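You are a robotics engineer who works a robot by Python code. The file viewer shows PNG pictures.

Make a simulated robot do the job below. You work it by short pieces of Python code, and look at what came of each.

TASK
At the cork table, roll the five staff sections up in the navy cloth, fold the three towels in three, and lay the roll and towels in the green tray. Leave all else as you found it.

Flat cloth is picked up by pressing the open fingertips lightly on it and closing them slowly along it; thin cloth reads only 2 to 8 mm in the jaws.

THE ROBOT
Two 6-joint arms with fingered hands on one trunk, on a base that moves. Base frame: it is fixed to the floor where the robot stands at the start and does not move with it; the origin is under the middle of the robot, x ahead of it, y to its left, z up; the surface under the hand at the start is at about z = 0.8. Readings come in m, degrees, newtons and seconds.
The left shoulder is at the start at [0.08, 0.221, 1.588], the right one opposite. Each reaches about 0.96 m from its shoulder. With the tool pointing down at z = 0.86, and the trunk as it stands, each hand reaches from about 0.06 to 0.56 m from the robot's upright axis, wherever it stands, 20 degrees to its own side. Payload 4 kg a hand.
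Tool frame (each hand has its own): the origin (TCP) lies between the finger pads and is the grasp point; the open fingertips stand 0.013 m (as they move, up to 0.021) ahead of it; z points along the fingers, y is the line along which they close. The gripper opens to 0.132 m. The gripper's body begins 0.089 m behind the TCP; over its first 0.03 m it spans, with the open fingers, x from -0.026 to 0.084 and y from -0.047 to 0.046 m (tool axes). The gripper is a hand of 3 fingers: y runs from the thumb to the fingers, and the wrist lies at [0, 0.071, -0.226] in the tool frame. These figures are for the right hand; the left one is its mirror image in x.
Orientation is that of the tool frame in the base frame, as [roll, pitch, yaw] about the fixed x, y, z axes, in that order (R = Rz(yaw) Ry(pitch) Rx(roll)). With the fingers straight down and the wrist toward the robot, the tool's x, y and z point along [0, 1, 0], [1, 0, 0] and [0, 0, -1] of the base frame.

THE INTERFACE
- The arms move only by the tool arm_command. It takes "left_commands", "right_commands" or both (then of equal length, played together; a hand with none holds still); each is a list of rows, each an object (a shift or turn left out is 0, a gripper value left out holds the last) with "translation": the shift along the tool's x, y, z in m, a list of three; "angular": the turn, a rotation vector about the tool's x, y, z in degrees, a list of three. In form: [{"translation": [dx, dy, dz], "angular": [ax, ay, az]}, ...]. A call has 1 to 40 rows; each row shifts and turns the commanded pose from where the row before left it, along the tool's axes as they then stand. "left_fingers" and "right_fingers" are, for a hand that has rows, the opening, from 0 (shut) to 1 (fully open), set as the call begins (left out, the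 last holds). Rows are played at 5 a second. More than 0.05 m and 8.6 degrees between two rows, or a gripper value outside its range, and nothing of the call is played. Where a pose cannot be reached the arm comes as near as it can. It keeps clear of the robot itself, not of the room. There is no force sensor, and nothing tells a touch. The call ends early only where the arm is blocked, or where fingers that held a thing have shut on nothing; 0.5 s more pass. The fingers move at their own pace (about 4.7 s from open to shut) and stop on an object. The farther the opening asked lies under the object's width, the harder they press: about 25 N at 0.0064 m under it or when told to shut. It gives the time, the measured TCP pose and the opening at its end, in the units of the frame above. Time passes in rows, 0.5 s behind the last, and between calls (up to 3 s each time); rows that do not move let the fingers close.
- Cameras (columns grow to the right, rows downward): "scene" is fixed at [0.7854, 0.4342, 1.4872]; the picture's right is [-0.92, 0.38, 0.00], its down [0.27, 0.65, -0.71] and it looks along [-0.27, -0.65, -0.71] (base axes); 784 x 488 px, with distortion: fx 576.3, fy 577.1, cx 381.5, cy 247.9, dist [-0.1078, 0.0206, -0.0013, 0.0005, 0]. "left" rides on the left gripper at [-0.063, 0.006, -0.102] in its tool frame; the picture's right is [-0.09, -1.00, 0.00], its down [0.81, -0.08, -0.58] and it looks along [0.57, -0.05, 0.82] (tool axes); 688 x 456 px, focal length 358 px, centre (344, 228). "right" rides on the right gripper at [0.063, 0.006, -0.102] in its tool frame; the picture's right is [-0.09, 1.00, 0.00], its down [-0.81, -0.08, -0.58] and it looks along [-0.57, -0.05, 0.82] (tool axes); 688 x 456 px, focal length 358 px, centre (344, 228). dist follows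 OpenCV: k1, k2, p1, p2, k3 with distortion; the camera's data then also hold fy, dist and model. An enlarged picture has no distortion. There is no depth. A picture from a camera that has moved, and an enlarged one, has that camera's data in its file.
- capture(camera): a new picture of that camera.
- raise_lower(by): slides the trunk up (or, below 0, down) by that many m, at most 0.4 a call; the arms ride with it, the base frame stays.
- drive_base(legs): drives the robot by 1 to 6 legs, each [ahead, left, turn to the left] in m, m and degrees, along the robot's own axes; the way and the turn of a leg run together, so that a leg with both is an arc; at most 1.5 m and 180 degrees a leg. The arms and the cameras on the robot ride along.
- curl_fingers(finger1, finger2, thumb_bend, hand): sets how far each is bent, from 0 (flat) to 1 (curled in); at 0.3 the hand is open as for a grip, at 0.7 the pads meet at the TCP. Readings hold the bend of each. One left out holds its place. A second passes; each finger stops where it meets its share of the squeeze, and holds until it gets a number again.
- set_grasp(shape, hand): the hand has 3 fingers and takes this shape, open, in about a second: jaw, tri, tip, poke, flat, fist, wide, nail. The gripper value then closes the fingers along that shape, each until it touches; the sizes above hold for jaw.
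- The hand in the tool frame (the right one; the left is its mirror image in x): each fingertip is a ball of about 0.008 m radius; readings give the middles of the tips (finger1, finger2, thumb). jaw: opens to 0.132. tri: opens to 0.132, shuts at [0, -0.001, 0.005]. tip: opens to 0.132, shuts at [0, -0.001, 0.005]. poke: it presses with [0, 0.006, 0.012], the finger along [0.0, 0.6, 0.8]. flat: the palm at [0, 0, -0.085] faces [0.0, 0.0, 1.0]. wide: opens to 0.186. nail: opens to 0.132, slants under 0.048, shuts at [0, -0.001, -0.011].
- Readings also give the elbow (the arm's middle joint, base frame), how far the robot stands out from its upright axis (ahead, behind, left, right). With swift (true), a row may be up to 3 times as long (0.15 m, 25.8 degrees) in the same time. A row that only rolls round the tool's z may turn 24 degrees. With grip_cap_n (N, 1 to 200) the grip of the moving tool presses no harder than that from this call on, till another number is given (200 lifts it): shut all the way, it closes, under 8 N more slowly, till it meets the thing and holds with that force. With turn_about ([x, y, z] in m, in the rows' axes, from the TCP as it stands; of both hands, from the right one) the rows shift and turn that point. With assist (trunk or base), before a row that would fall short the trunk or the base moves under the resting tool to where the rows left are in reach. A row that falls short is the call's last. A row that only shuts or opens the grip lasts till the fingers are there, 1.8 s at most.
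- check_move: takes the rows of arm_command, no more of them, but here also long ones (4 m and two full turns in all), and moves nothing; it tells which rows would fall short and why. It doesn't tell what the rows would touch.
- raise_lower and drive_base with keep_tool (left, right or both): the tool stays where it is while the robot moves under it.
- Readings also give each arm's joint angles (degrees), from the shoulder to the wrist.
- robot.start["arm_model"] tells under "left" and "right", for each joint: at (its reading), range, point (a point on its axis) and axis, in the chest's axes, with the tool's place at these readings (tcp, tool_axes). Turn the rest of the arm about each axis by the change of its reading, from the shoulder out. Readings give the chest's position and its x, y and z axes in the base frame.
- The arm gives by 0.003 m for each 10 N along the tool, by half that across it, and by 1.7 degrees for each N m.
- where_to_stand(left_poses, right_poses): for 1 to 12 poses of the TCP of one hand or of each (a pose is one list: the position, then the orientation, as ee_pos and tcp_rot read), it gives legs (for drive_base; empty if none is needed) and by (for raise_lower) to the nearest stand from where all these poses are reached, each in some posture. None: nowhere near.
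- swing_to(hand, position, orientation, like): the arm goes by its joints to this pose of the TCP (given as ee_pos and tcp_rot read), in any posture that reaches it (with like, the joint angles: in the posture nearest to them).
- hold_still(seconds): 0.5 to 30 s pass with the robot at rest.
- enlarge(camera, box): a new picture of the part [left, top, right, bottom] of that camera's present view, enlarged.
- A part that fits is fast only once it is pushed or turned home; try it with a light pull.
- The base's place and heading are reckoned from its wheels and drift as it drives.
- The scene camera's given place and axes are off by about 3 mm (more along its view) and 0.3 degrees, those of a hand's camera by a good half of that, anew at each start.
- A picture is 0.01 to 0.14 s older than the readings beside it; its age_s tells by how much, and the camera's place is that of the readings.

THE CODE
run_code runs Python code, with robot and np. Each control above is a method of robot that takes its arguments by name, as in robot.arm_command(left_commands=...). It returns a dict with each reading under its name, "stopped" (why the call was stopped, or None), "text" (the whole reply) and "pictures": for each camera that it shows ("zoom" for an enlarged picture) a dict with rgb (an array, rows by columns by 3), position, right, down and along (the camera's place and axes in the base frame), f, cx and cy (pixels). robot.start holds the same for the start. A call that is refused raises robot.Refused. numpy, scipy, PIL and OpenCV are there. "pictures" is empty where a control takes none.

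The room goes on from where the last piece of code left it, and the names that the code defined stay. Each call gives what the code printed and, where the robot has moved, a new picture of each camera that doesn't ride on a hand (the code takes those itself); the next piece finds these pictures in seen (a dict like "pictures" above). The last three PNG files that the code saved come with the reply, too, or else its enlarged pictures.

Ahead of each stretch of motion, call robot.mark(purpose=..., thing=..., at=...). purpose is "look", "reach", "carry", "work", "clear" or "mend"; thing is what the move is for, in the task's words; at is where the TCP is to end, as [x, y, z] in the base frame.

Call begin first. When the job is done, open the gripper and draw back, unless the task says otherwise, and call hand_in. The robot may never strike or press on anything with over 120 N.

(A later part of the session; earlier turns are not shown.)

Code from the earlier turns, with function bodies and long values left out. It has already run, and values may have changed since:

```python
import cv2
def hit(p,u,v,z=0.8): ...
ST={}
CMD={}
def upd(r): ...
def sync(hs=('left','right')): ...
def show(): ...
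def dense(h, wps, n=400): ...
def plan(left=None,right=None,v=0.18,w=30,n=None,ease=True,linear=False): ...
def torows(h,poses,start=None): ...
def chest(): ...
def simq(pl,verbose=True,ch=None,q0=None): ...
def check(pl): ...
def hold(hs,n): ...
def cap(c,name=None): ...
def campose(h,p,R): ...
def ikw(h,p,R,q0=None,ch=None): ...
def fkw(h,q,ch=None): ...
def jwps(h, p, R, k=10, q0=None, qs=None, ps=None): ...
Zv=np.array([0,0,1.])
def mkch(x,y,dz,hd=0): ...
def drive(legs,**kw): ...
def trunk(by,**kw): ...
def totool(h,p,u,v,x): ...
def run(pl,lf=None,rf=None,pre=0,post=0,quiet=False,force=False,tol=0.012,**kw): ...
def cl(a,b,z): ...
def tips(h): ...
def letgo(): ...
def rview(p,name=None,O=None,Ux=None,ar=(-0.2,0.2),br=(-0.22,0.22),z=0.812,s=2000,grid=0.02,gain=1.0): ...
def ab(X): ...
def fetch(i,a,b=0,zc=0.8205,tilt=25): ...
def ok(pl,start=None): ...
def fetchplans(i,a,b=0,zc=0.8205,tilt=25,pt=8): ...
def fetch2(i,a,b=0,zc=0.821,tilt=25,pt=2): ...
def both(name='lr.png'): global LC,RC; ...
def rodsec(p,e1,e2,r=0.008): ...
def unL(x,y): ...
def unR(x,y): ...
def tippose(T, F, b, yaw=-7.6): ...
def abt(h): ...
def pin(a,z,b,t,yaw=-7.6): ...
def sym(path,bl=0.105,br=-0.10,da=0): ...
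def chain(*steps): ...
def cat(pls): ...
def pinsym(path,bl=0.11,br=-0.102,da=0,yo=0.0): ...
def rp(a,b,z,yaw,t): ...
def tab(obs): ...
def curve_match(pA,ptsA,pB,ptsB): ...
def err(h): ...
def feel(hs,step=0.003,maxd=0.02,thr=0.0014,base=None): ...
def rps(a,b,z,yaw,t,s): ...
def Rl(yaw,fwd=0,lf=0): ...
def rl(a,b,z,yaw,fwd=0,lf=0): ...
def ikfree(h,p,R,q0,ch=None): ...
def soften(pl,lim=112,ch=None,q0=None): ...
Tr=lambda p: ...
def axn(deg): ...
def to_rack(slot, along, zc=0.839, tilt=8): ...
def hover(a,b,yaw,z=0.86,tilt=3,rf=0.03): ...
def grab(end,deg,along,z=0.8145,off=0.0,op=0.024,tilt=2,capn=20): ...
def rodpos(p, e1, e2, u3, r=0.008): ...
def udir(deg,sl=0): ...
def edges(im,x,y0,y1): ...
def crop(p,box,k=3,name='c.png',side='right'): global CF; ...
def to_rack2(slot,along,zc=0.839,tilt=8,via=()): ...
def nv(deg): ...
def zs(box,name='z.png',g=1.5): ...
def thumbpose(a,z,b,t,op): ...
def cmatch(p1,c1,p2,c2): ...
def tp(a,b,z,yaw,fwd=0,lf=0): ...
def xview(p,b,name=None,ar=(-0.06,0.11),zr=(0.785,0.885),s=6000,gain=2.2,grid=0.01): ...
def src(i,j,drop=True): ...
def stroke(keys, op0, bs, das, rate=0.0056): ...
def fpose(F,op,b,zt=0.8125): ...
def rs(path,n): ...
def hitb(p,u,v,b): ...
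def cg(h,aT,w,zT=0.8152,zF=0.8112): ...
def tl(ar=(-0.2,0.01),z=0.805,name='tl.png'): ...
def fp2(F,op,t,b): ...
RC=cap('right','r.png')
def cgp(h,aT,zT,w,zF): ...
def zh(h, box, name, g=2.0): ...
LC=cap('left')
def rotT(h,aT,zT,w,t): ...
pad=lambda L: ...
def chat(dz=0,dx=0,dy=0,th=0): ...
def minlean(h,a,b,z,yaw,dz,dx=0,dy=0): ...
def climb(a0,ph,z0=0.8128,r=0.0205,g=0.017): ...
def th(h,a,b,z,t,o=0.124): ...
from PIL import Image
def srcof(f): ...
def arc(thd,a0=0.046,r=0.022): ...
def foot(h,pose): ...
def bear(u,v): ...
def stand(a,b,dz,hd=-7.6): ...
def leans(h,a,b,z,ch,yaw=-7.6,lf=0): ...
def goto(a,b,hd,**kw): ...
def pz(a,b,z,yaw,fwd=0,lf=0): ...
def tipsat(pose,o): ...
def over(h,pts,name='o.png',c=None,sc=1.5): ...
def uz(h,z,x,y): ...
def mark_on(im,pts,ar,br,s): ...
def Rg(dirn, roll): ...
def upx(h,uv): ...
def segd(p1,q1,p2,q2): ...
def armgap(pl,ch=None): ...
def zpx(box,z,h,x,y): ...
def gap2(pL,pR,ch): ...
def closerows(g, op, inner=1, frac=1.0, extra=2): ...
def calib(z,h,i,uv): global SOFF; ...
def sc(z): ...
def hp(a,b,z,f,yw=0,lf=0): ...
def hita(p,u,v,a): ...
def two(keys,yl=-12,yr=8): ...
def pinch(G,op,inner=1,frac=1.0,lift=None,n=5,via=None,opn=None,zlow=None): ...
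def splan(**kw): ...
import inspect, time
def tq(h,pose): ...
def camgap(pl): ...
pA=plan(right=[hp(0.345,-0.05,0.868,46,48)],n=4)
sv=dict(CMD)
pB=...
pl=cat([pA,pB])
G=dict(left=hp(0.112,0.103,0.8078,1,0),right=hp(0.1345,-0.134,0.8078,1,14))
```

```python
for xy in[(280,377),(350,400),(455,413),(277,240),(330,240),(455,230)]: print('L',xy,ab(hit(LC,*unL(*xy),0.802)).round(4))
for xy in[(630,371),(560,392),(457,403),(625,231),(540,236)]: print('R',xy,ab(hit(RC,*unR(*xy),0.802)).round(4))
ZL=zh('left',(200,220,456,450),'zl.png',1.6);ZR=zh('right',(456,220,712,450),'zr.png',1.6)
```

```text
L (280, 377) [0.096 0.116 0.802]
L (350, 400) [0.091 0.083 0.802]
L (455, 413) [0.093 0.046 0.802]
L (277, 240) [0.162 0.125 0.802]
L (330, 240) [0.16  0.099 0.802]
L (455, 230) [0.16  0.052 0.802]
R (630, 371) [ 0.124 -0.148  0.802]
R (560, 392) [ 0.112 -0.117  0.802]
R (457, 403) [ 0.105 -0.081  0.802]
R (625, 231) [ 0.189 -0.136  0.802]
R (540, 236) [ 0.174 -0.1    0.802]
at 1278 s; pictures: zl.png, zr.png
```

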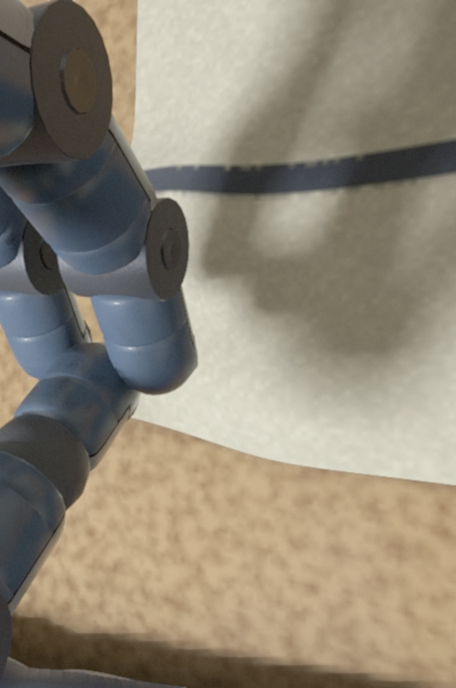

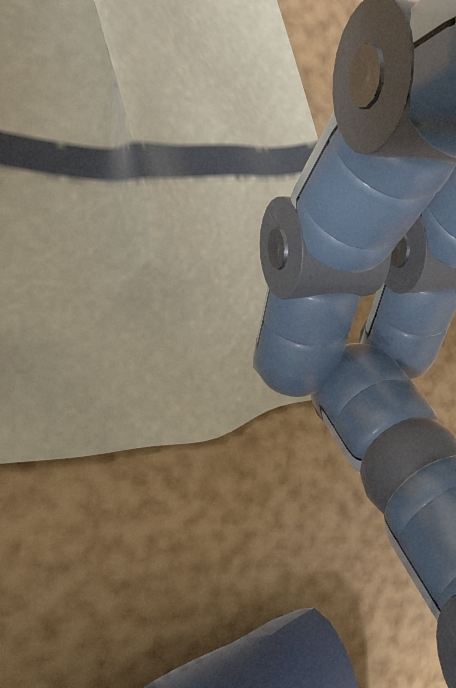

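```python
op=0.039
G=dict(left=hp(0.1125,0.102,0.807,3,0),right=hp(0.137,-0.131,0.807,3,14))
robot.mark(purpose='mend',thing='white towel',at=G['left'][0].round(3).tolist())
pl=soften(plan(left=[G['left']],right=[G['right']],n=9),lim=113.6)
run(pl,op,op,quiet=True)
for h in G: print(h,abt(h),err(h).round(4))
both('lr.png')
```

```text
left [[0.1378, 0.0912, 0.8099], [0.1376, 0.1155, 0.8104], [0.0821, 0.1032, 0.8105]] [-0.002  0.002  0.003]
right [[0.1594, -0.1126, 0.8119], [0.1657, -0.1358, 0.8114], [0.1085, -0.1378, 0.8097]] [-0.001  0.001  0.003]
at 1280 s; pictures: scene, lr.png
```

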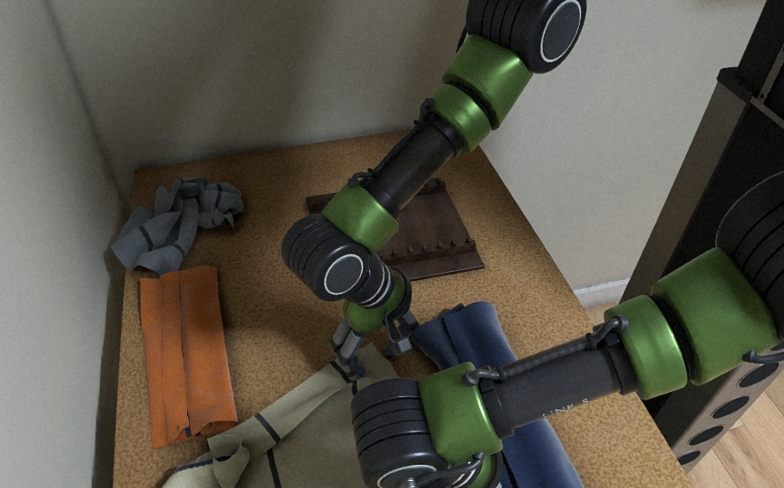

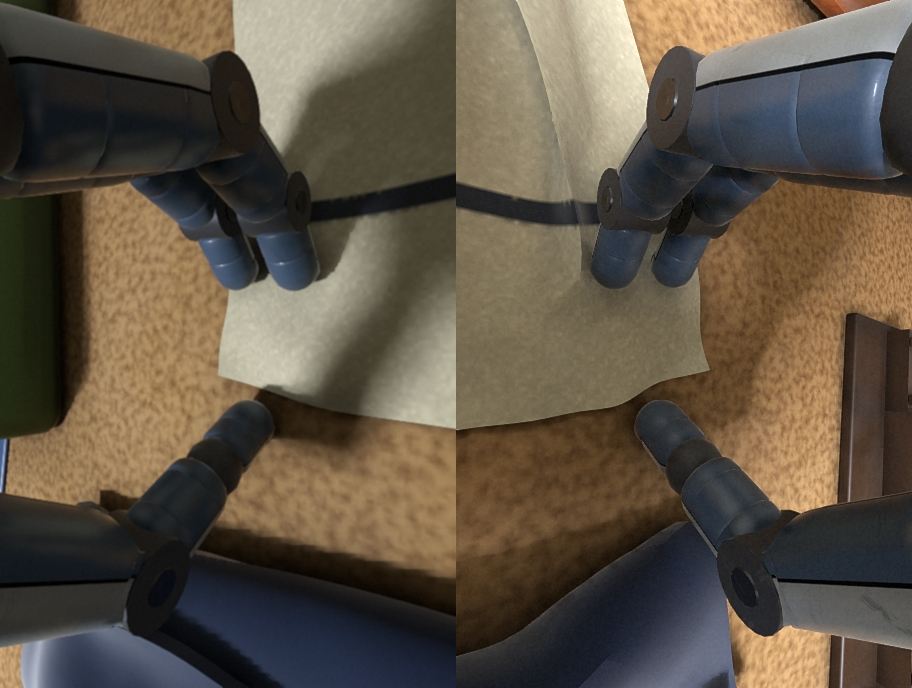

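```python
run({h:closerows(CMD[h],op,1,0.4) for h in G},0,0,quiet=True,grip_cap_n=22)
for h in G: print(h,abt(h),err(h).round(4),ST[h+'_fingertips'])
both('lr.png')
ZL=zh('left',(150,220,406,450),'zl.png',1.6);ZR=zh('right',(506,220,762,450),'zr.png',1.6)
```

```text
left [[0.11, 0.0905, 0.8108], [0.1102, 0.1139, 0.81], [0.1052, 0.1034, 0.8112]] [-0.001  0.001 -0.   ] [[-0.0124, -0.0091, 0.0004], [0.011, -0.0089, 0.0011], [0.0005, -0.0138, -0.0003]]
right [[0.1306, -0.1196, 0.8105], [0.1372, -0.1421, 0.8098], [0.1292, -0.1321, 0.8112]] [-0.001  0.001 -0.   ] [[0.0117, -0.0101, 0.0009], [-0.0117, -0.0092, 0.0016], [-0.0001, -0.0144, -0.0001]]
at 1283 s; pictures: scene, lr.png, zl.png, zr.png
```

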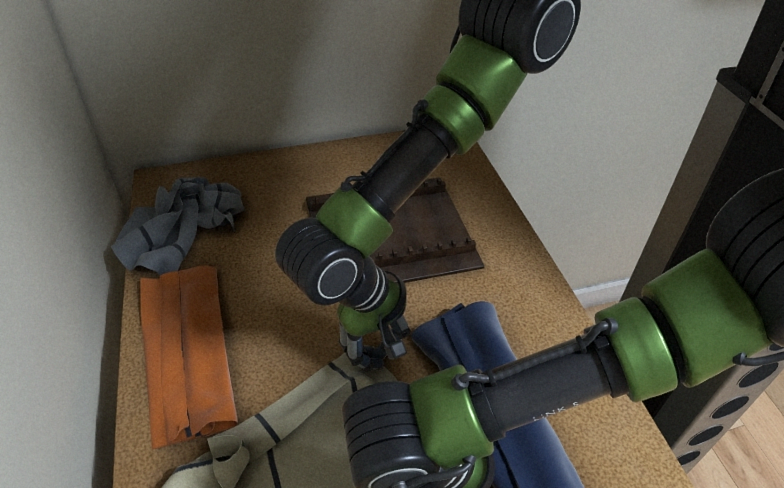

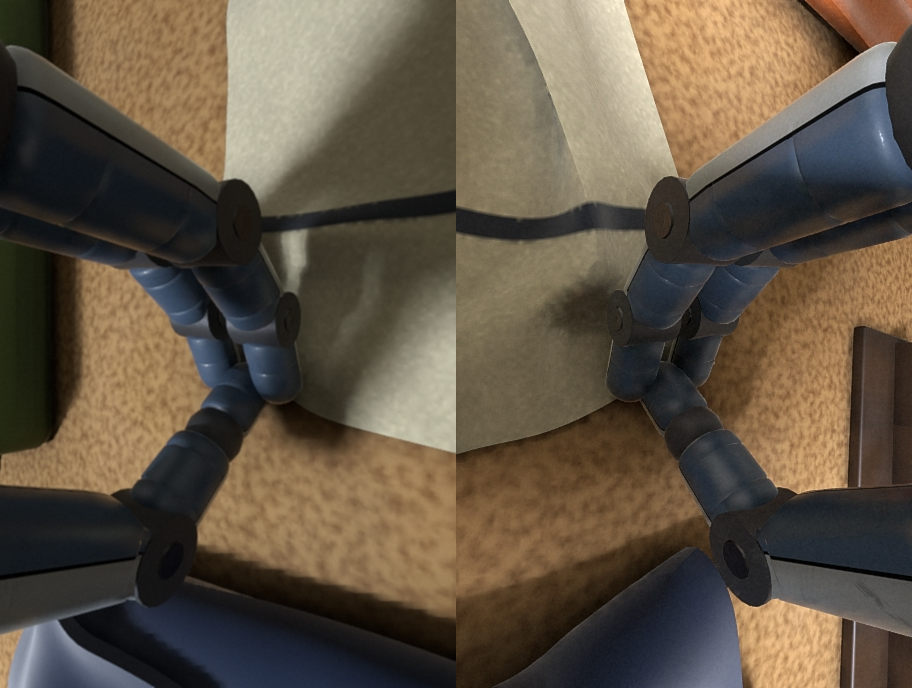

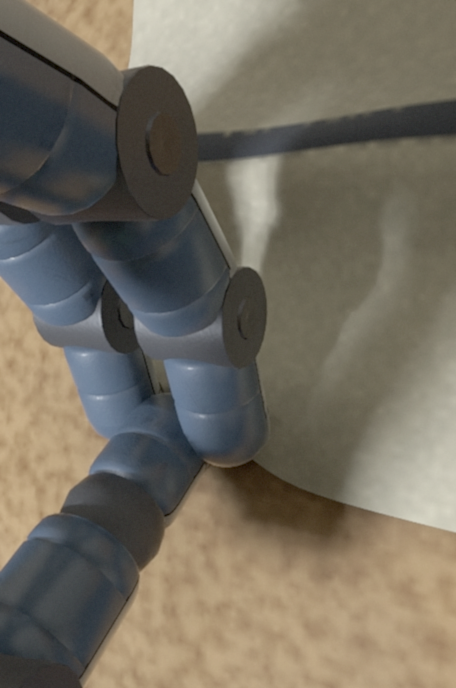

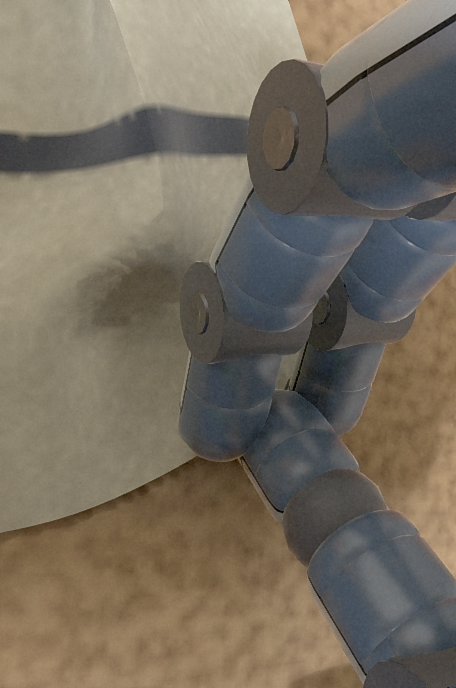

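```python
run(splan(**{h:[(CMD[h][0]+Zv*0.03,CMD[h][1])] for h in G},n=4),quiet=True)
for h in G: print(h,abt(h),err(h).round(4),ST[h+'_fingertips'])
both('lr.png')
```

```text
STOPPED stopped in row 4 (right hand): the held thing left the tool; the commanded pose is now the measured one
time_s: 1284.7
left_ee_pos: [0.6312, 0.246, 0.8409]
left_tcp_rot: [177.0, 0.2, 82.4]
left_width: 0.0013
left_shape: jaw
left_bend: [0.72, 0.72, 0.66]
left_fingertips: [[-0.0122, 0.0016, 0.0052], [0.0122, 0.0035, 0.0048], [-0.0001, -0.0156, 0.0039]]
left_joint angles: [-4.6, 2.8, 0.0, 70.1, 3.0, -109.6, 4.6]
left_elbow: [0.379, 0.305, 1.208]
right_ee_pos: [0.6247, 0.0131, 0.8421]
right_tcp_rot: [177.0, 0.1, 96.6]
right_width: 0.0
right_shape: jaw
right_bend: [0.72, 0.72, 0.69]
right_fingertips: [[0.0124, 0.0028, 0.0039], [-0.0123, 0.0028, 0.0053], [0.0, -0.0109, 0.0039]]
right_joint angles: [-2
left [[0.1209, 0.0914, 0.8358], [0.1228, 0.1158, 0.8362], [0.1037, 0.1035, 0.8362]] [0. 0. 0.] [[-0.0122, 0.0016, 0.0052], [0.0122, 0.0035, 0.0048], [-0.0001, -0.0156, 0.0039]]
right [[0.1433, -0.1153, 0.8383], [0.1494, -0.1392, 0.837], [0.133, -0.1307, 0.8376]] [0. 0. 0.] [[0.0124, 0.0028, 0.0039], [-0.0123, 0.0028, 0.0053], [0.0, -0.0109, 0.0039]]
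at 1285 s; pictures: scene, lr.png
```

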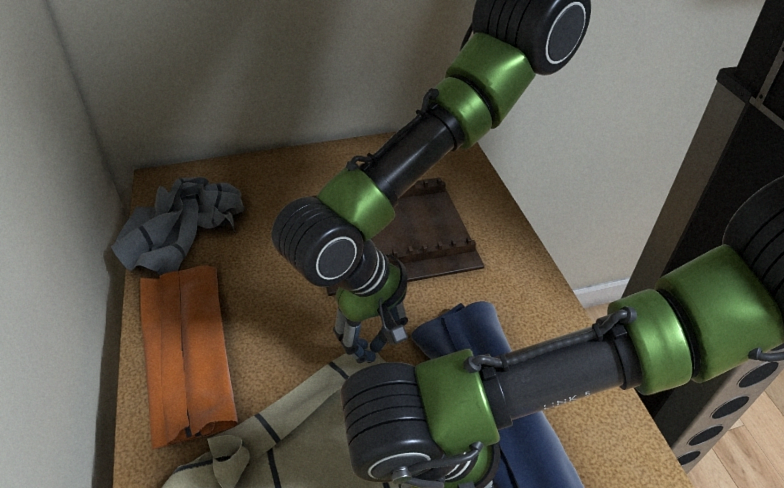

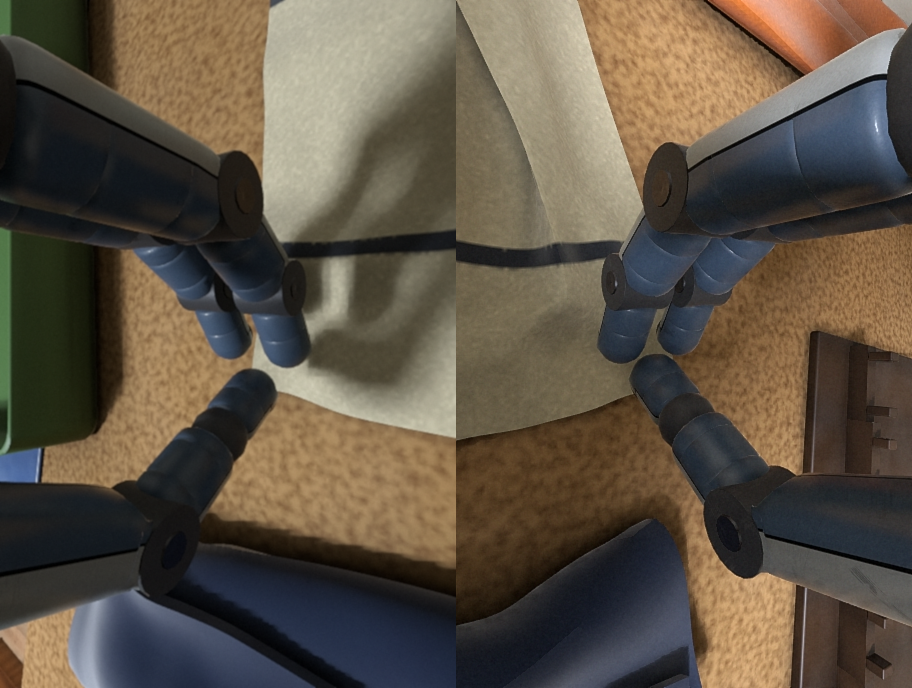

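```python
for xy in[(276,391),(350,417),(455,437),(256,350)]: print('L',xy,ab(hit(LC,*unL(*xy),0.802)).round(4))
for xy in[(630,397),(560,421),(457,439)]: print('R',xy,ab(hit(RC,*unR(*xy),0.802)).round(4))
op=0.058
G=dict(left=hp(0.131,0.100,0.808,0.5,3),right=hp(0.151,-0.122,0.808,0.5,14))
over('left',tipsat(G['left'],op),'ol.png');over('right',tipsat(G['right'],op),'or.png')
for h in G: print([ab(t).round(4).tolist() for t in tipsat(G[h],op)])
```

```text
L (276, 391) [0.099 0.111 0.802]
L (350, 417) [0.095 0.078 0.802]
L (455, 437) [0.095 0.044 0.802]
L (256, 350) [0.116 0.123 0.802]
R (630, 397) [ 0.123 -0.139  0.802]
R (560, 421) [ 0.112 -0.11   0.802]
R (457, 439) [ 0.105 -0.077  0.802]
[[0.1673, 0.1139, 0.8083], [0.1686, 0.09, 0.8083], [0.094, 0.0981, 0.8087]]
[[0.184, -0.1014, 0.8083], [0.1898, -0.1247, 0.8083], [0.1151, -0.131, 0.8087]]
at 1285 s; pictures: ol.png, or.png
```

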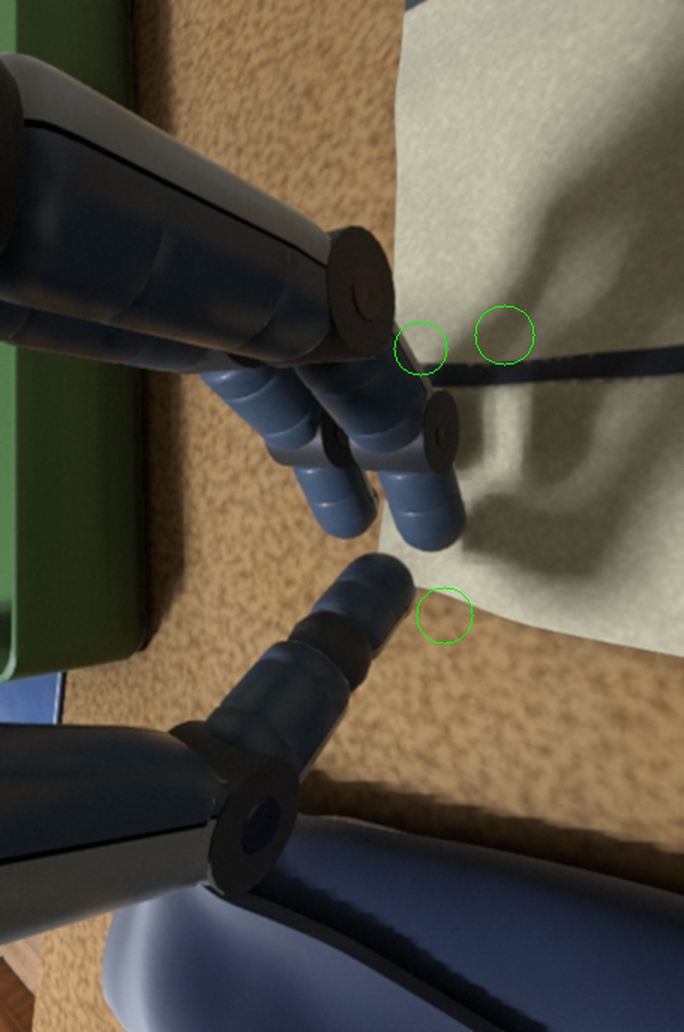

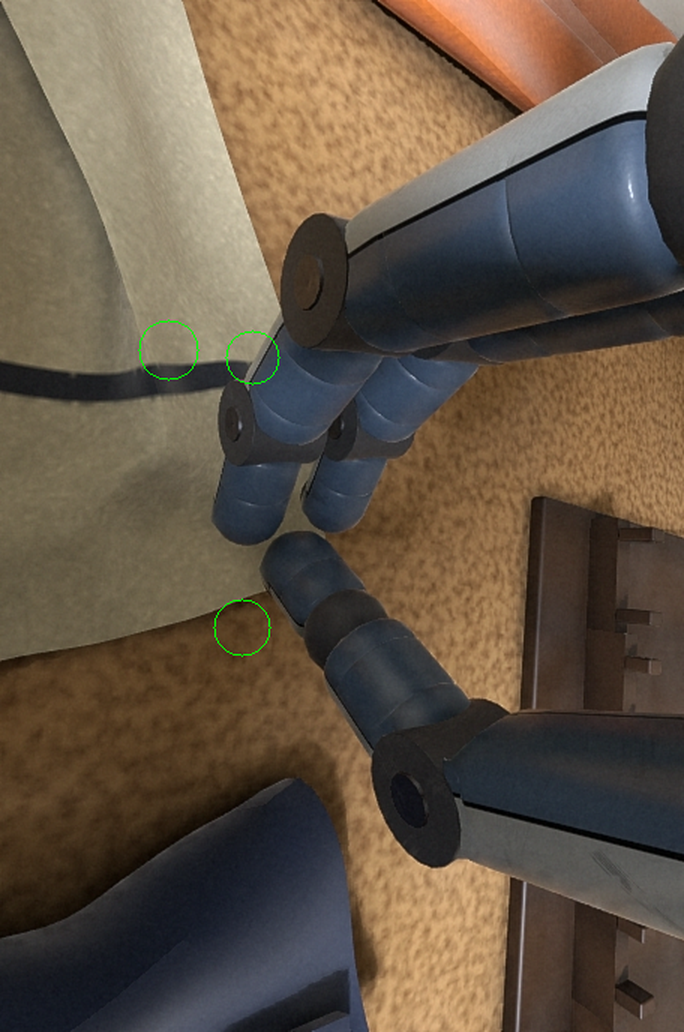

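```python
G=dict(left=hp(0.129,0.100,0.8083,0.5,3),right=hp(0.1485,-0.123,0.8083,0.5,14))
robot.mark(purpose='mend',thing='white towel',at=G['left'][0].round(3).tolist())
V=dict(left=hp(0.127,0.101,0.826,1.5,2),right=hp(0.147,-0.124,0.826,1.5,14))
p1,p2=chain(dict(left=[V['left']],right=[V['right']],n=8,ease=False),dict(left=[G['left']],right=[G['right']],n=4))
pl=soften(cat([p1,p2]),lim=113.6)
run(pl,op,op,quiet=True)
for h in G: print(h,abt(h),err(h).round(4))
run(hold(['left','right'],5),0.03,0.03,quiet=True,grip_cap_n=22)
for h in G: print(h,abt(h),err(h).round(4),ST[h+'_fingertips'])
both('lr.png')
```

```text
left [[0.166, 0.0898, 0.8095], [0.1649, 0.1149, 0.8096], [0.0908, 0.0979, 0.8103]] [0.    0.    0.001]
right [[0.1814, -0.1023, 0.8102], [0.188, -0.1264, 0.8101], [0.1119, -0.1326, 0.8113]] [ 0.    -0.     0.002]
left [[0.1428, 0.0888, 0.8094], [0.1434, 0.1128, 0.8106], [0.1139, 0.0994, 0.8099]] [-0.     0.     0.001] [[-0.0123, 0.0137, 0.0048], [0.0117, 0.0155, 0.0036], [-0.0002, -0.0146, 0.0041]]
right [[0.1578, -0.1079, 0.8088], [0.1644, -0.1313, 0.8105], [0.1371, -0.126, 0.8114]] [0.    0.    0.001] [[0.0121, 0.0122, 0.0057], [-0.0122, 0.013, 0.0041], [-0.0005, -0.0122, 0.0029]]
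at 1290 s; pictures: scene, lr.png
```

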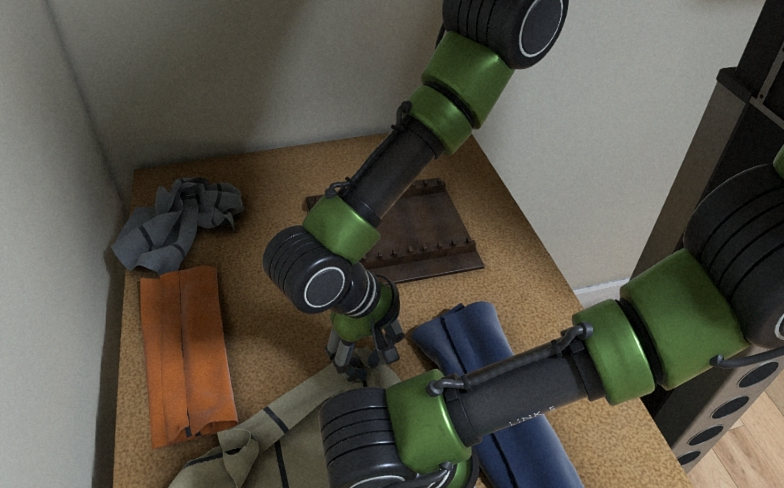

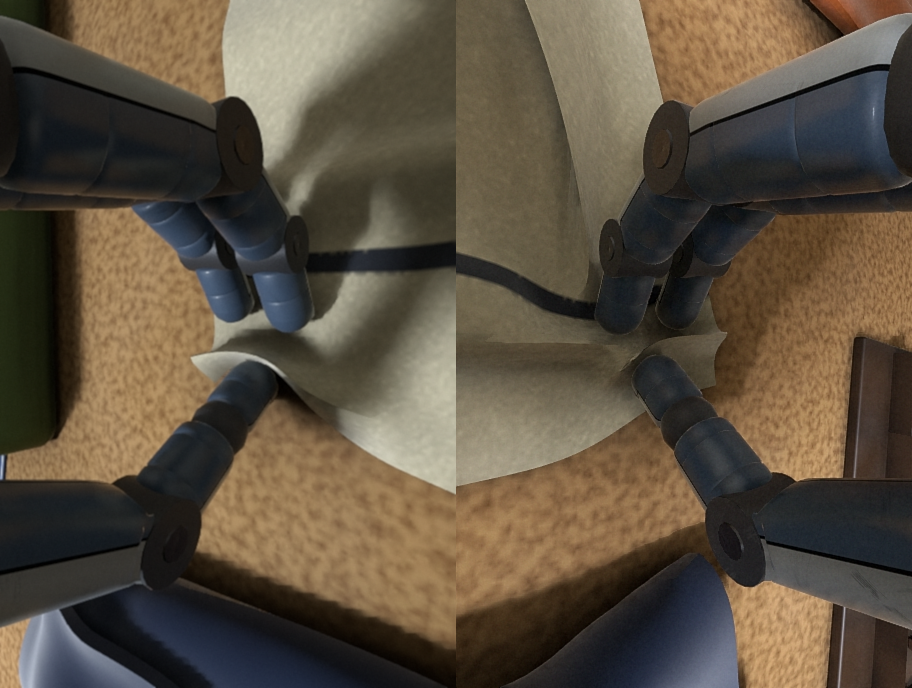

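```python
run(hold(['left','right'],4),0,0,quiet=True,grip_cap_n=22)
for h in G: print(h,ST[h+'_fingertips'])
robot.mark(purpose='work',thing='white towel',at=cl(0.14,0.1,0.87).round(3).tolist())
run(splan(left=[hp(0.14,0.108,0.865,10,0)],right=[hp(0.15,-0.125,0.865,10,6)],n=5))
for h in G: print(h,ST[h+'_fingertips'])
both('lr.png')
```

```text
left [[-0.0123, 0.0075, 0.0029], [0.012, 0.0104, 0.0029], [0.0002, -0.0061, 0.0]]
right [[0.0123, 0.0081, 0.0031], [-0.0111, 0.0072, 0.003], [-0.0008, -0.0057, -0.0001]]
t 1293.2 stopped None base [0.2173, 0.1099, -7.5] chest z 1.5807
  left [0.651 0.247 0.87 ] [170.1, 0.2, 82.3] w 0.0099 q [-4.0, -0.6, 0.0, 80.0, 2.2, -109.4, 4.1] err [-0.6 -0.3  0.2]
  right [0.632 0.015 0.87 ] [169.9, 0.0, 88.3] w 0.0078 q [-26.5, 8.1, 0.0, 69.6, 10.5, -105.6, 20.9] err [ 1.   0.  -0.2]
left [[-0.0123, 0.0075, 0.0029], [0.0116, 0.0076, 0.0027], [-0.0002, -0.0048, -0.0001]]
right [[0.0123, 0.0081, 0.0031], [-0.0111, 0.0072, 0.003], [0.0001, -0.0045, 0.0017]]
at 1293 s; pictures: scene, lr.png
```

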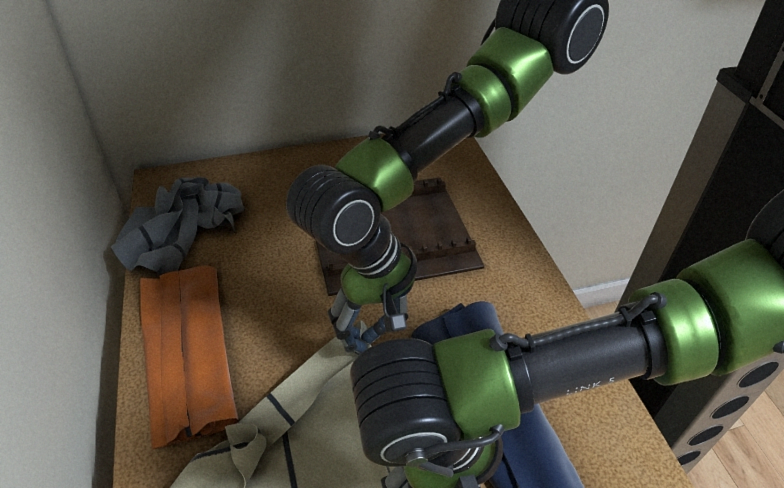

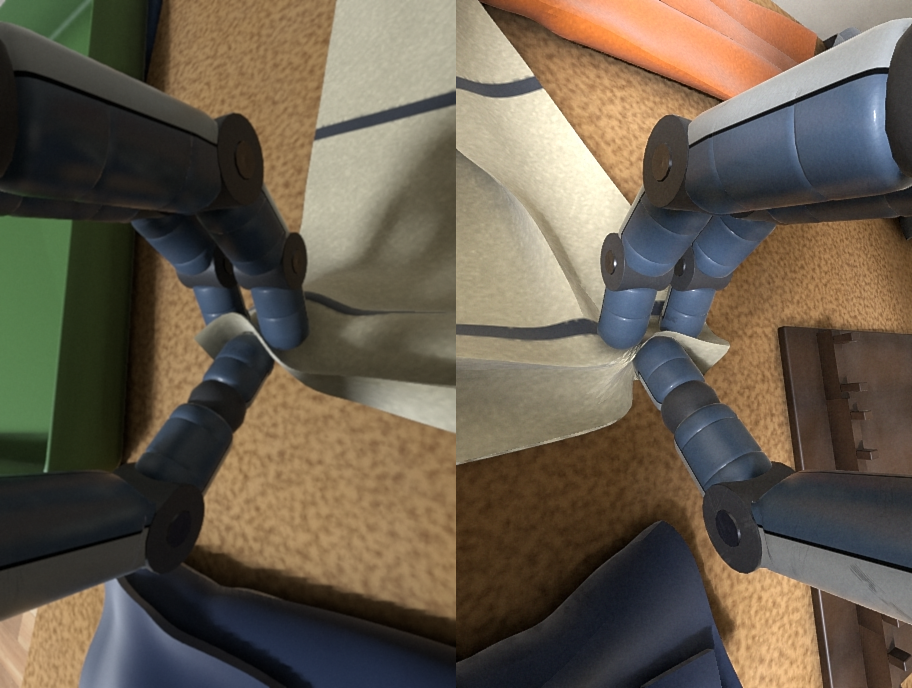

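```python
BL,BR=0.22,-0.015
for (ba,dz) in((-0.273,0.022),(-0.273,-0.08),(-0.215,-0.05),(-0.215,-0.10)):
    ch=stand(ba,-0.086,dz)
    print('base',ba,'dz',dz)
    for a,z in((0.25,1.15),(0.42,1.16),(0.26,1.0),(0.44,0.875),(0.33,0.825),(0.28,0.83)):
        print('  ',a,z,leans('left',a,BL,z,ch,-7.6-5),leans('right',a,BR,z,ch,-7.6+10))
```

```text
base -0.273 dz 0.022
   0.25 1.15 (48, 88) (52, 88)
   0.42 1.16 (44, 88) (16, 88)
   0.26 1.0 (28, 88) (20, 88)
   0.44 0.875 (52, 64) None
   0.33 0.825 (28, 76) None
   0.28 0.83 (12, 84) (44, 56)
base -0.273 dz -0.08
   0.25 1.15 (64, 88) (68, 88)
   0.42 1.16 (60, 88) (56, 88)
   0.26 1.0 (44, 88) (44, 88)
   0.44 0.875 (24, 88) (48, 80)
   0.33 0.825 (8, 88) (24, 88)
   0.28 0.83 (-4, 88) (12, 88)
base -0.215 dz -0.05
   0.25 1.15 (60, 88) (68, 88)
   0.42 1.16 (56, 88) (56, 88)
   0.26 1.0 (40, 88) (40, 88)
   0.44 0.875 (16, 88) (36, 84)
   0.33 0.825 (0, 88) (16, 88)
   0.28 0.83 (-12, 88) (4, 88)
base -0.215 dz -0.1
   0.25 1.15 None (76, 88)
   0.42 1.16 (64, 88) (64, 88)
   0.26 1.0 (48, 88) (52, 88)
   0.44 0.875 (8, 88) (24, 88)
   0.33 0.825 (16, 88) (8, 88)
   0.28 0.83 (20, 88) (-4, 88)
at 1293 s; pictures: none, as the robot has not moved
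```

```python
Lk=[hp(0.19,0.145,0.98,36,-3),hp(0.29,0.19,1.11,54,-5),hp(0.425,BL,1.17,63,-5)]
Rk=[hp(0.195,-0.088,0.98,36,8),hp(0.29,-0.044,1.11,54,10),hp(0.425,BR,1.17,63,10)]
pl=splan(left=Lk,right=Rk,v=0.16)
simq(pl);print(ok(pl),armgap(pl),camgap(pl).min())
robot.mark(purpose='work',thing='white towel',at=pl['left'][-1][0].round(3).tolist())
run(pl)
trunk(-0.10,keep_tool='both')
Z=zs([0,230,400,488],'z.png',1.4);both('lr.png')
```

```text
left n 18 maxerr 0.0001@0 qmin [  -4.  -11.    0.   81.   -1. -109.  -16.] qmax [ 12.  15.   0. 116.   7. -93.   4.] maxstep 7.0 end elbow/wrist [[0.46, 0.33, 1.23], [0.78, 0.36, 1.34]]
right n 18 maxerr 0.0001@0 qmin [ -35.   -1.    0.   71.   -8. -106.   19.] qmax [-27.  24.   0. 105.  10. -89.  26.] maxstep 7.0 end elbow/wrist [[0.44, -0.05, 1.25], [0.75, 0.08, 1.34]]
OK 0.231 0.109
t 1297.3 stopped None base [0.2172, 0.1099, -7.5] chest z 1.5807
  left [0.945 0.323 1.173] [116.9, 0.1, 77.3] w 0.0089 q [12.9, 14.3, 0.0, 101.2, 7.0, -93.2, -16.1] err [-0.7  0.7  0.4]
  right [0.915 0.088 1.173] [117.0, 0.0, 92.2] w 0.0074 q [-30.4, 23.7, 0.0, 87.3, -7.9, -89.2, 19.2] err [0.8 0.2 0.3]
t 1299.5 stopped None base [0.2173, 0.1099, -7.5] chest z 1.4832
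  left [0.945 0.323 1.173] [116.9, 0.1, 77.4] w 0.0089 q [12.9, 21.0, 0.0, 109.6, 7.4, -108.2, -14.1] err [0. 0. 0.]
  right [0.916 0.088 1.173] [117.1, 0.0, 92.3] w 0.0074 q [-30.4, 29.2, 0.0, 95.8, -8.1, -103.1, 17.2] err [0. 0. 0.]
at 1300 s; pictures: scene, z.png, lr.png
```

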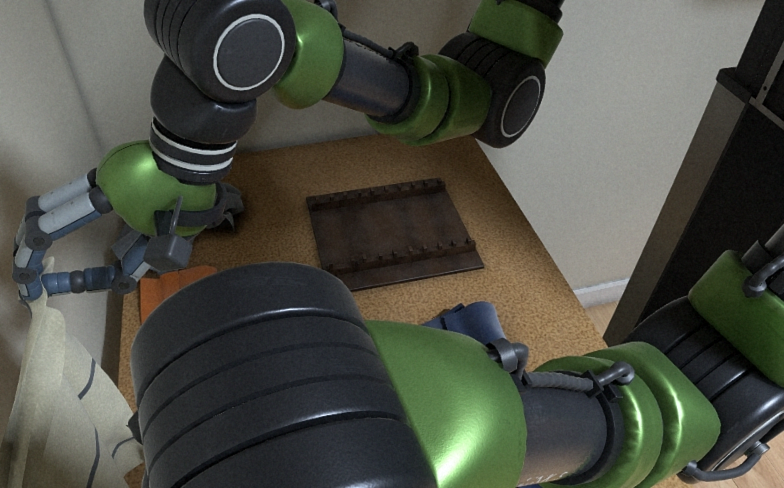

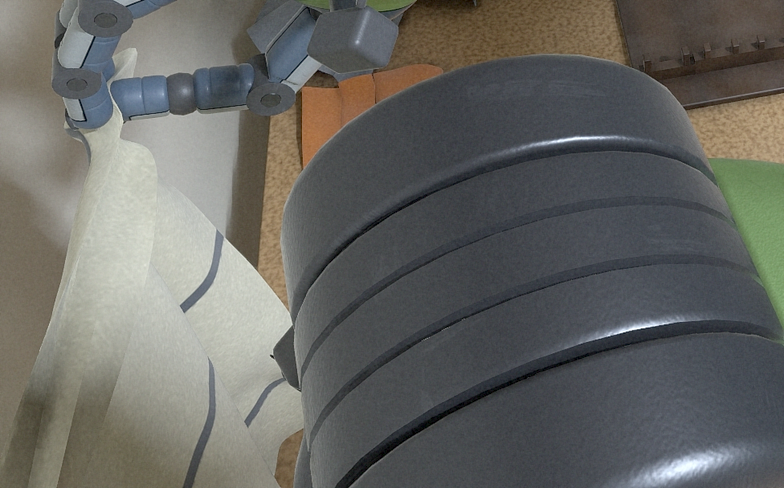

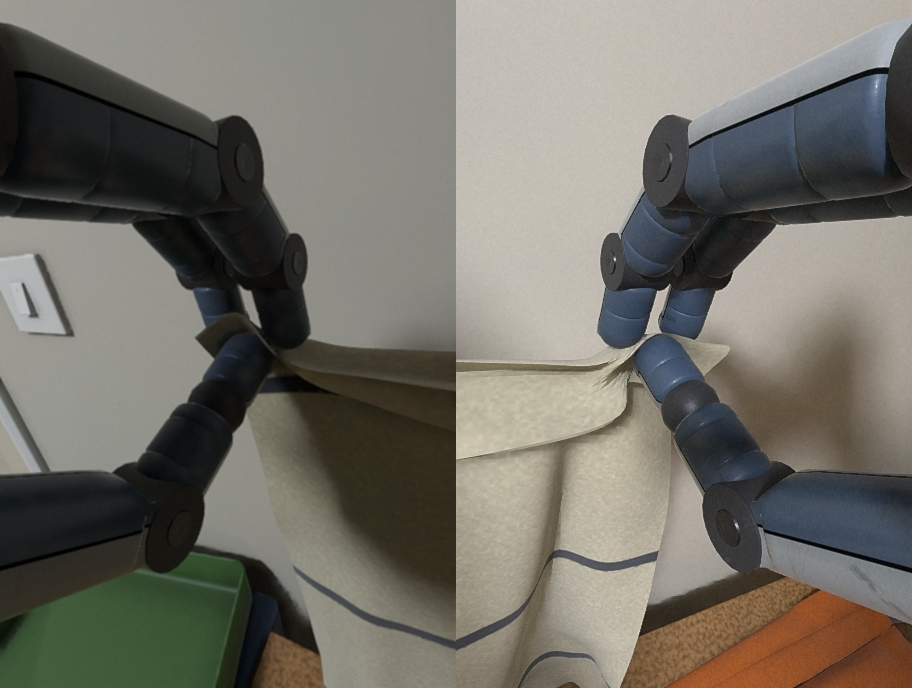

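```python
ZR=zh('right',(456,440,760,688),'zr.png',1.3)
ZL=zh('left',(200,440,456,688),'zl.png',2.0)
Z=zs([20,320,200,488],'z.png',1.3)
```

```text
at 1301 s; pictures: zr.png, zl.png, z.png
```

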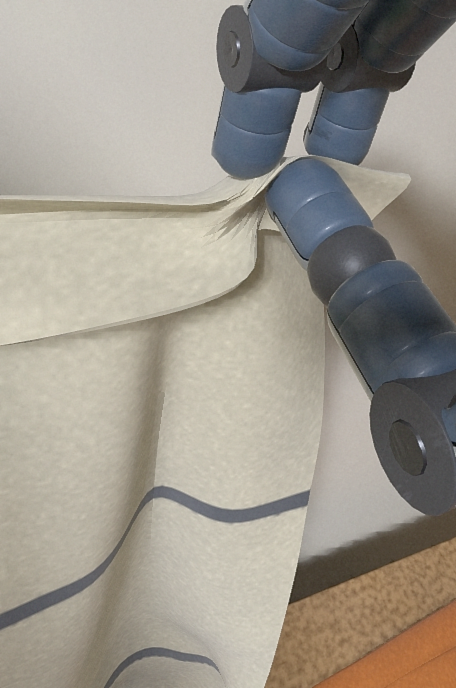

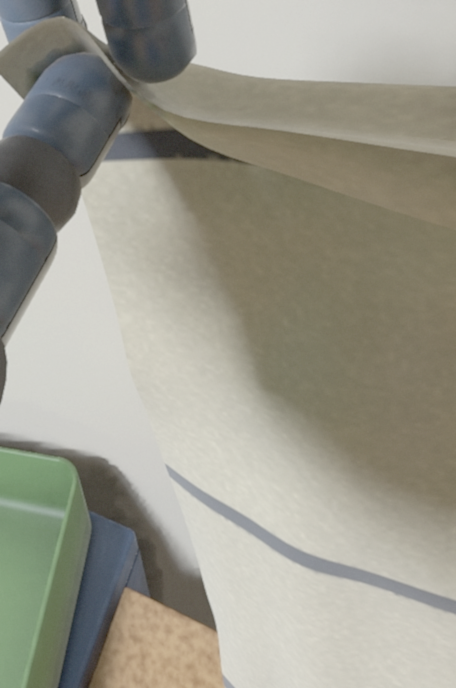

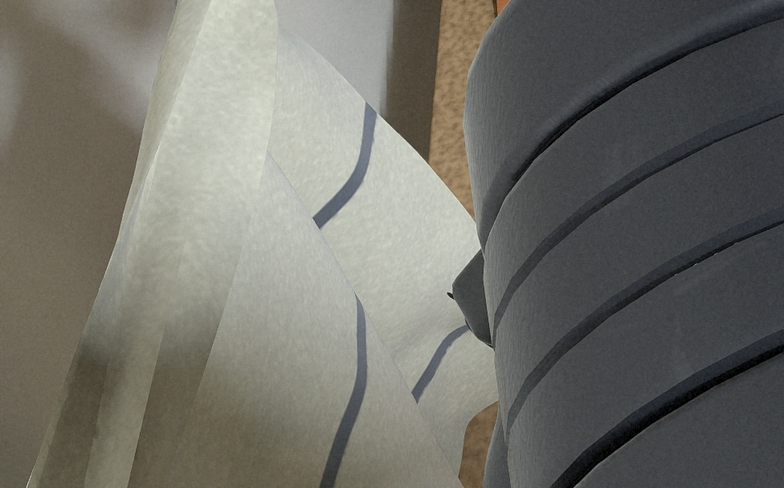

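```python
Zs=sc(Z)
print('R mid stripe end',tab([(Zs,371,105),(ZR,*uz('right',ZR,305,497))]))
print('R flute',tab([(Zs,318,222),(ZR,*uz('right',ZR,160,492))]))
for a in(0.41,0.43,0.45): print('L',a,hita(ZL,*uz('left',ZL,168,470),a).round(3),hita(ZL,*uz('left',ZL,80,145),a).round(3),hita(ZL,*uz('left',ZL,455,605),a).round(3))
print(abt('left'),abt('right'))
```

```text
R mid stripe end (array([ 0.426, -0.04 ,  1.038]), np.float64(0.0005))
R flute (array([0.436, 0.008, 1.046]), np.float64(0.0013))
L 0.41 [0.41  0.213 1.073] [0.41  0.219 1.163] [0.41  0.155 1.065]
L 0.43 [0.43  0.224 1.037] [0.43  0.232 1.149] [0.43  0.153 1.027]
L 0.45 [0.45  0.235 1.001] [0.45  0.244 1.134] [0.45 0.15 0.99]
[[0.4249, 0.2082, 1.1787], [0.4269, 0.2321, 1.1788], [0.4181, 0.2208, 1.17]] [[0.427, -0.002, 1.1776], [0.4296, -0.0254, 1.1775], [0.4197, -0.0155, 1.1683]]
at 1301 s; pictures: none, as the robot has not moved
```

```python
def zsim(keys,Lf=0.325,lam=0.02,mu=0.7,ds=0.0125,v=0.08,name='sim.png',x0=None,snap=8):
    N=int(round(Lf/ds))+1;ds=Lf/(N-1);g=9.81;EI=lam**3*g
    keys=np.array(keys,float);d=np.r_[0,np.cumsum(np.linalg.norm(np.diff(keys,axis=0),axis=1))];T=d[-1]/v
    X=np.stack([np.full(N,keys[0,0]),keys[0,1]-ds*np.arange(N)[::-1]],1) if x0 is None else x0.copy();V=np.zeros_like(X)
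    dt=2.5e-4;ks=0.25/dt**2;n=int((T+0.6)/dt);shots=[];fl=np.full(N,0.8015);I=np.arange(N)
    for k in range(n):
        s=min(k*dt*v,d[-1]);X[-1]=[np.interp(s,d,keys[:,0]),np.interp(s,d,keys[:,1])];V[-1]=0
        e=np.diff(X,axis=0);l=np.linalg.norm(e,axis=1);u=e/l[:,None]
        f=(ks*(l-ds)+0.05/dt*np.sum(np.diff(V,axis=0)*u,1))[:,None]*u;A=np.zeros_like(X);A[:-1]+=f;A[1:]-=f
        c=(X[:-2]-2*X[1:-1]+X[2:])*EI/ds**4;A[:-2]-=c;A[1:-1]+=2*c;A[2:]-=c
        A[:,1]-=g;V+=dt*(A-6*V)
        if k%20==0:
            M=(np.abs(X[:,None,0]-X[None,:,0])<ds*0.6)&(I[None,:]<I[:,None]-2)&(X[None,:,1]<X[:,None,1]+0.002)
            fl=np.maximum(0.8015,np.where(M,X[None,:,1]+0.003,0).max(1))
        zn=X[:,1]+dt*V[:,1];h=zn<fl;dv=np.where(h,np.minimum((fl-zn)/dt,np.maximum(-V[:,1],0)+0.01),0);V[:,1]+=dv
        V[:,0]-=np.sign(V[:,0])*np.minimum(np.abs(V[:,0]),mu*dv);X+=dt*V
        if k%(n//snap)==0: shots.append(X.copy())
    shots.append(X.copy())
    if name:
        im=np.full((760,700,3),255,np.uint8);f=lambda Q:np.stack([(Q[:,0]-0.15)*2000,(1.17-Q[:,1])*2000],1).astype(np.int32)
        for a in np.arange(0.15,0.5,0.05): cv2.line(im,(int((a-0.15)*2000),0),(int((a-0.15)*2000),760),(220,220,220),1)
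        cv2.polylines(im,[f(keys)],False,(255,0,0),1)
        for S_ in shots[:-1]: cv2.polylines(im,[f(S_)],False,(150,150,255),1)
        cv2.polylines(im,[f(X)],False,(0,0,0),2);Image.fromarray(im).save(name)
    x=X[:,0];i1=int(np.argmin(x[:int(N*0.6)]));i2=i1+int(np.argmax(x[i1:]))
    return dict(hem=round(x[0],3),f1=round(x[i1],3),s1=round(i1*ds,3),f2=round(x[i2],3),s2=round(i2*ds,3),end=X[-1].round(3).tolist(),ht=round(X[:-4,1].max()-0.8,3)),X
K=[(0.425,1.135),(0.41,1.122),(0.37,1.10),(0.26,1.005),(0.32,1.0),(0.43,0.887),(0.39,0.885),(0.355,0.865),(0.33,0.828)]
t0=time.time()
for lam in(0.012,0.028,0.02):
    print(lam,zsim(K,lam=lam)[0],round(time.time()-t0))
```

```text
0.012 {'hem': np.float64(0.423), 'f1': np.float64(0.298), 's1': 0.15, 'f2': np.float64(0.397), 's2': 0.25, 'end': [0.33, 0.828], 'ht': np.float64(0.007)} 1
0.028 {'hem': np.float64(0.425), 'f1': np.float64(0.3), 's1': 0.138, 'f2': np.float64(0.4), 's2': 0.25, 'end': [0.33, 0.828], 'ht': np.float64(0.032)} 3
0.02 {'hem': np.float64(0.419), 'f1': np.float64(0.294), 's1': 0.15, 'f2': np.float64(0.394), 's2': 0.25, 'end': [0.33, 0.828], 'ht': np.float64(0.007)} 4
at 1301 s; pictures: sim.png
```

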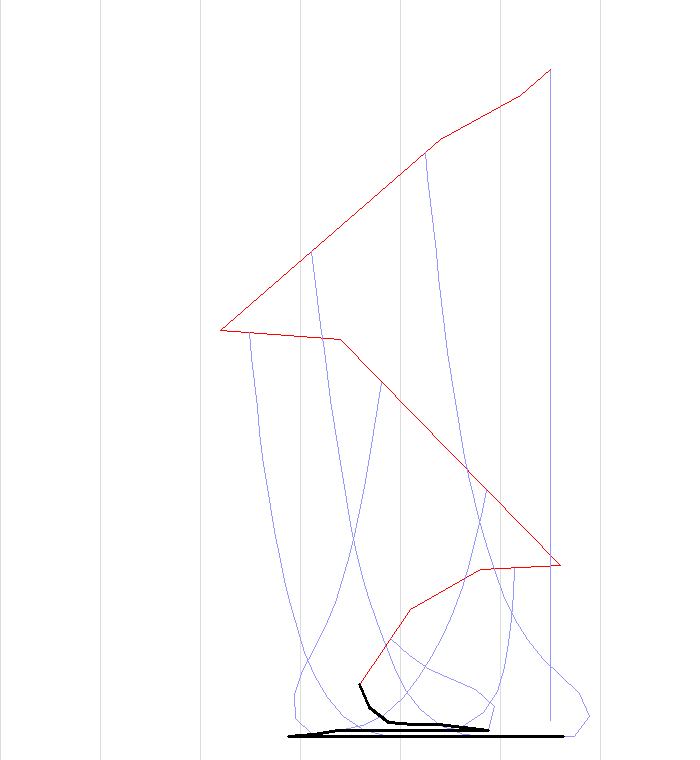

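```python
K=[(0.455,1.135),(0.44,1.122),(0.38,1.11),(0.335,1.085),(0.245,1.012),(0.30,1.007),(0.435,0.888),(0.395,0.887),(0.355,0.868),(0.325,0.828)]
for Lf in(0.315,0.335,0.325):
  for lam in(0.012,0.028,0.02):
    print(Lf,lam,{k:np.round(v,3).tolist() for k,v in zsim(K,Lf=Lf,lam=lam,snap=14)[0].items()})
```

```text
0.315 0.012 {'hem': 0.416, 'f1': 0.29, 's1': 0.126, 'f2': 0.39, 's2': 0.227, 'end': [0.325, 0.828], 'ht': 0.017}
0.315 0.028 {'hem': 0.423, 'f1': 0.297, 's1': 0.126, 'f2': 0.398, 's2': 0.239, 'end': [0.325, 0.828], 'ht': 0.031}
0.315 0.02 {'hem': 0.42, 'f1': 0.294, 's1': 0.126, 'f2': 0.395, 's2': 0.227, 'end': [0.325, 0.828], 'ht': 0.016}
0.335 0.012 {'hem': 0.445, 'f1': 0.296, 's1': 0.149, 'f2': 0.395, 's2': 0.248, 'end': [0.325, 0.828], 'ht': 0.007}
0.335 0.028 {'hem': 0.435, 'f1': 0.3, 's1': 0.136, 'f2': 0.404, 's2': 0.248, 'end': [0.325, 0.828], 'ht': 0.029}
0.335 0.02 {'hem': 0.439, 'f1': 0.29, 's1': 0.149, 'f2': 0.395, 's2': 0.261, 'end': [0.325, 0.828], 'ht': 0.016}
0.325 0.012 {'hem': 0.432, 'f1': 0.294, 's1': 0.138, 'f2': 0.394, 's2': 0.238, 'end': [0.325, 0.828], 'ht': 0.007}
0.325 0.028 {'hem': 0.436, 'f1': 0.299, 's1': 0.138, 'f2': 0.397, 's2': 0.25, 'end': [0.325, 0.828], 'ht': 0.031}
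0.325 0.02 {'hem': 0.434, 'f1': 0.296, 's1': 0.138, 'f2': 0.396, 's2': 0.238, 'end': [0.325, 0.828], 'ht': 0.014}
at 1301 s; pictures: sim.png
```

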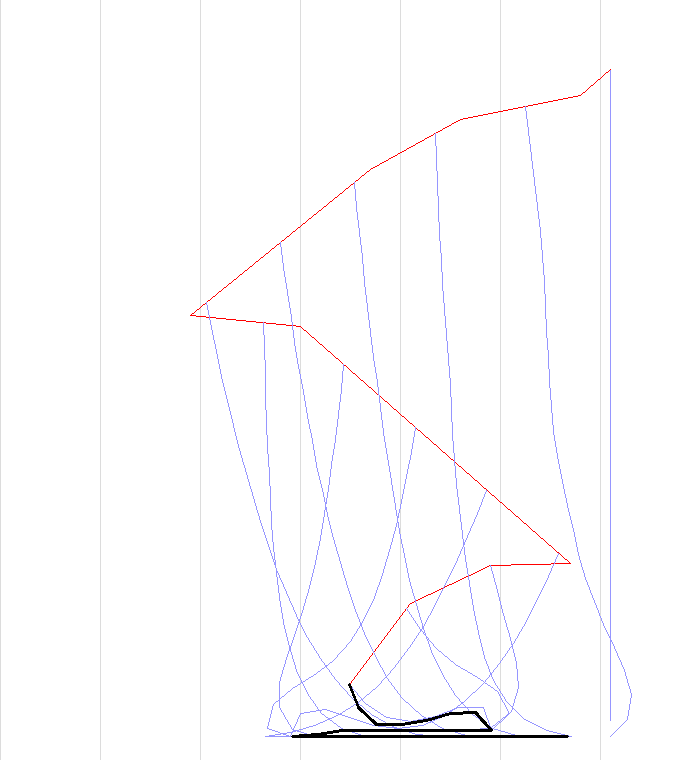

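```python
def KK(a1,z1,a2,z2,ae,a0=0.44):
    return [(a0,1.14),(a0-0.015,1.123),(a0-0.075,1.11),(a0-0.12,1.088),(a1,z1),(a1+0.06,z1),((a1+0.06+a2)/2+0.012,(z1+z2)/2+0.008),(a2,z2),(a2-0.04,z2-0.003),(ae+0.03,0.862),(ae,0.828)]
for par in[(0.245,1.028,0.45,0.888,0.335),(0.245,1.028,0.46,0.88,0.34),(0.24,1.035,0.455,0.885,0.335),(0.25,1.022,0.46,0.875,0.34)]:
  for lam in(0.015,0.025):
    print(par,lam,{k:np.round(v,3).tolist() for k,v in zsim(KK(*par),Lf=0.325,lam=lam,snap=14,ds=0.01)[0].items()})
```

```text
(0.245, 1.028, 0.45, 0.888, 0.335) 0.015 {'hem': 0.412, 'f1': 0.301, 's1': 0.112, 'f2': 0.422, 's2': 0.234, 'end': [0.335, 0.828], 'ht': 0.011}
(0.245, 1.028, 0.45, 0.888, 0.335) 0.025 {'hem': 0.415, 'f1': 0.308, 's1': 0.112, 'f2': 0.419, 's2': 0.234, 'end': [0.335, 0.828], 'ht': 0.026}
(0.245, 1.028, 0.46, 0.88, 0.34) 0.015 {'hem': 0.412, 'f1': 0.29, 's1': 0.122, 'f2': 0.412, 's2': 0.244, 'end': [0.34, 0.828], 'ht': 0.007}
(0.245, 1.028, 0.46, 0.88, 0.34) 0.025 {'hem': 0.415, 'f1': 0.31, 's1': 0.112, 'f2': 0.422, 's2': 0.234, 'end': [0.34, 0.828], 'ht': 0.026}
(0.24, 1.035, 0.455, 0.885, 0.335) 0.015 {'hem': 0.402, 'f1': 0.29, 's1': 0.112, 'f2': 0.411, 's2': 0.234, 'end': [0.335, 0.828], 'ht': 0.007}
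(0.24, 1.035, 0.455, 0.885, 0.335) 0.025 {'hem': 0.403, 'f1': 0.304, 's1': 0.102, 'f2': 0.42, 's2': 0.234, 'end': [0.335, 0.828], 'ht': 0.025}
(0.25, 1.022, 0.46, 0.875, 0.34) 0.015 {'hem': 0.413, 'f1': 0.291, 's1': 0.122, 'f2': 0.412, 's2': 0.244, 'end': [0.34, 0.828], 'ht': 0.007}
(0.25, 1.022, 0.46, 0.875, 0.34) 0.025 {'hem': 0.417, 'f1': 0.309, 's1': 0.112, 'f2': 0.421, 's2': 0.234, 'end': [0.34, 0.828], 'ht': 0.026}
at 1301 s; pictures: sim.png
```

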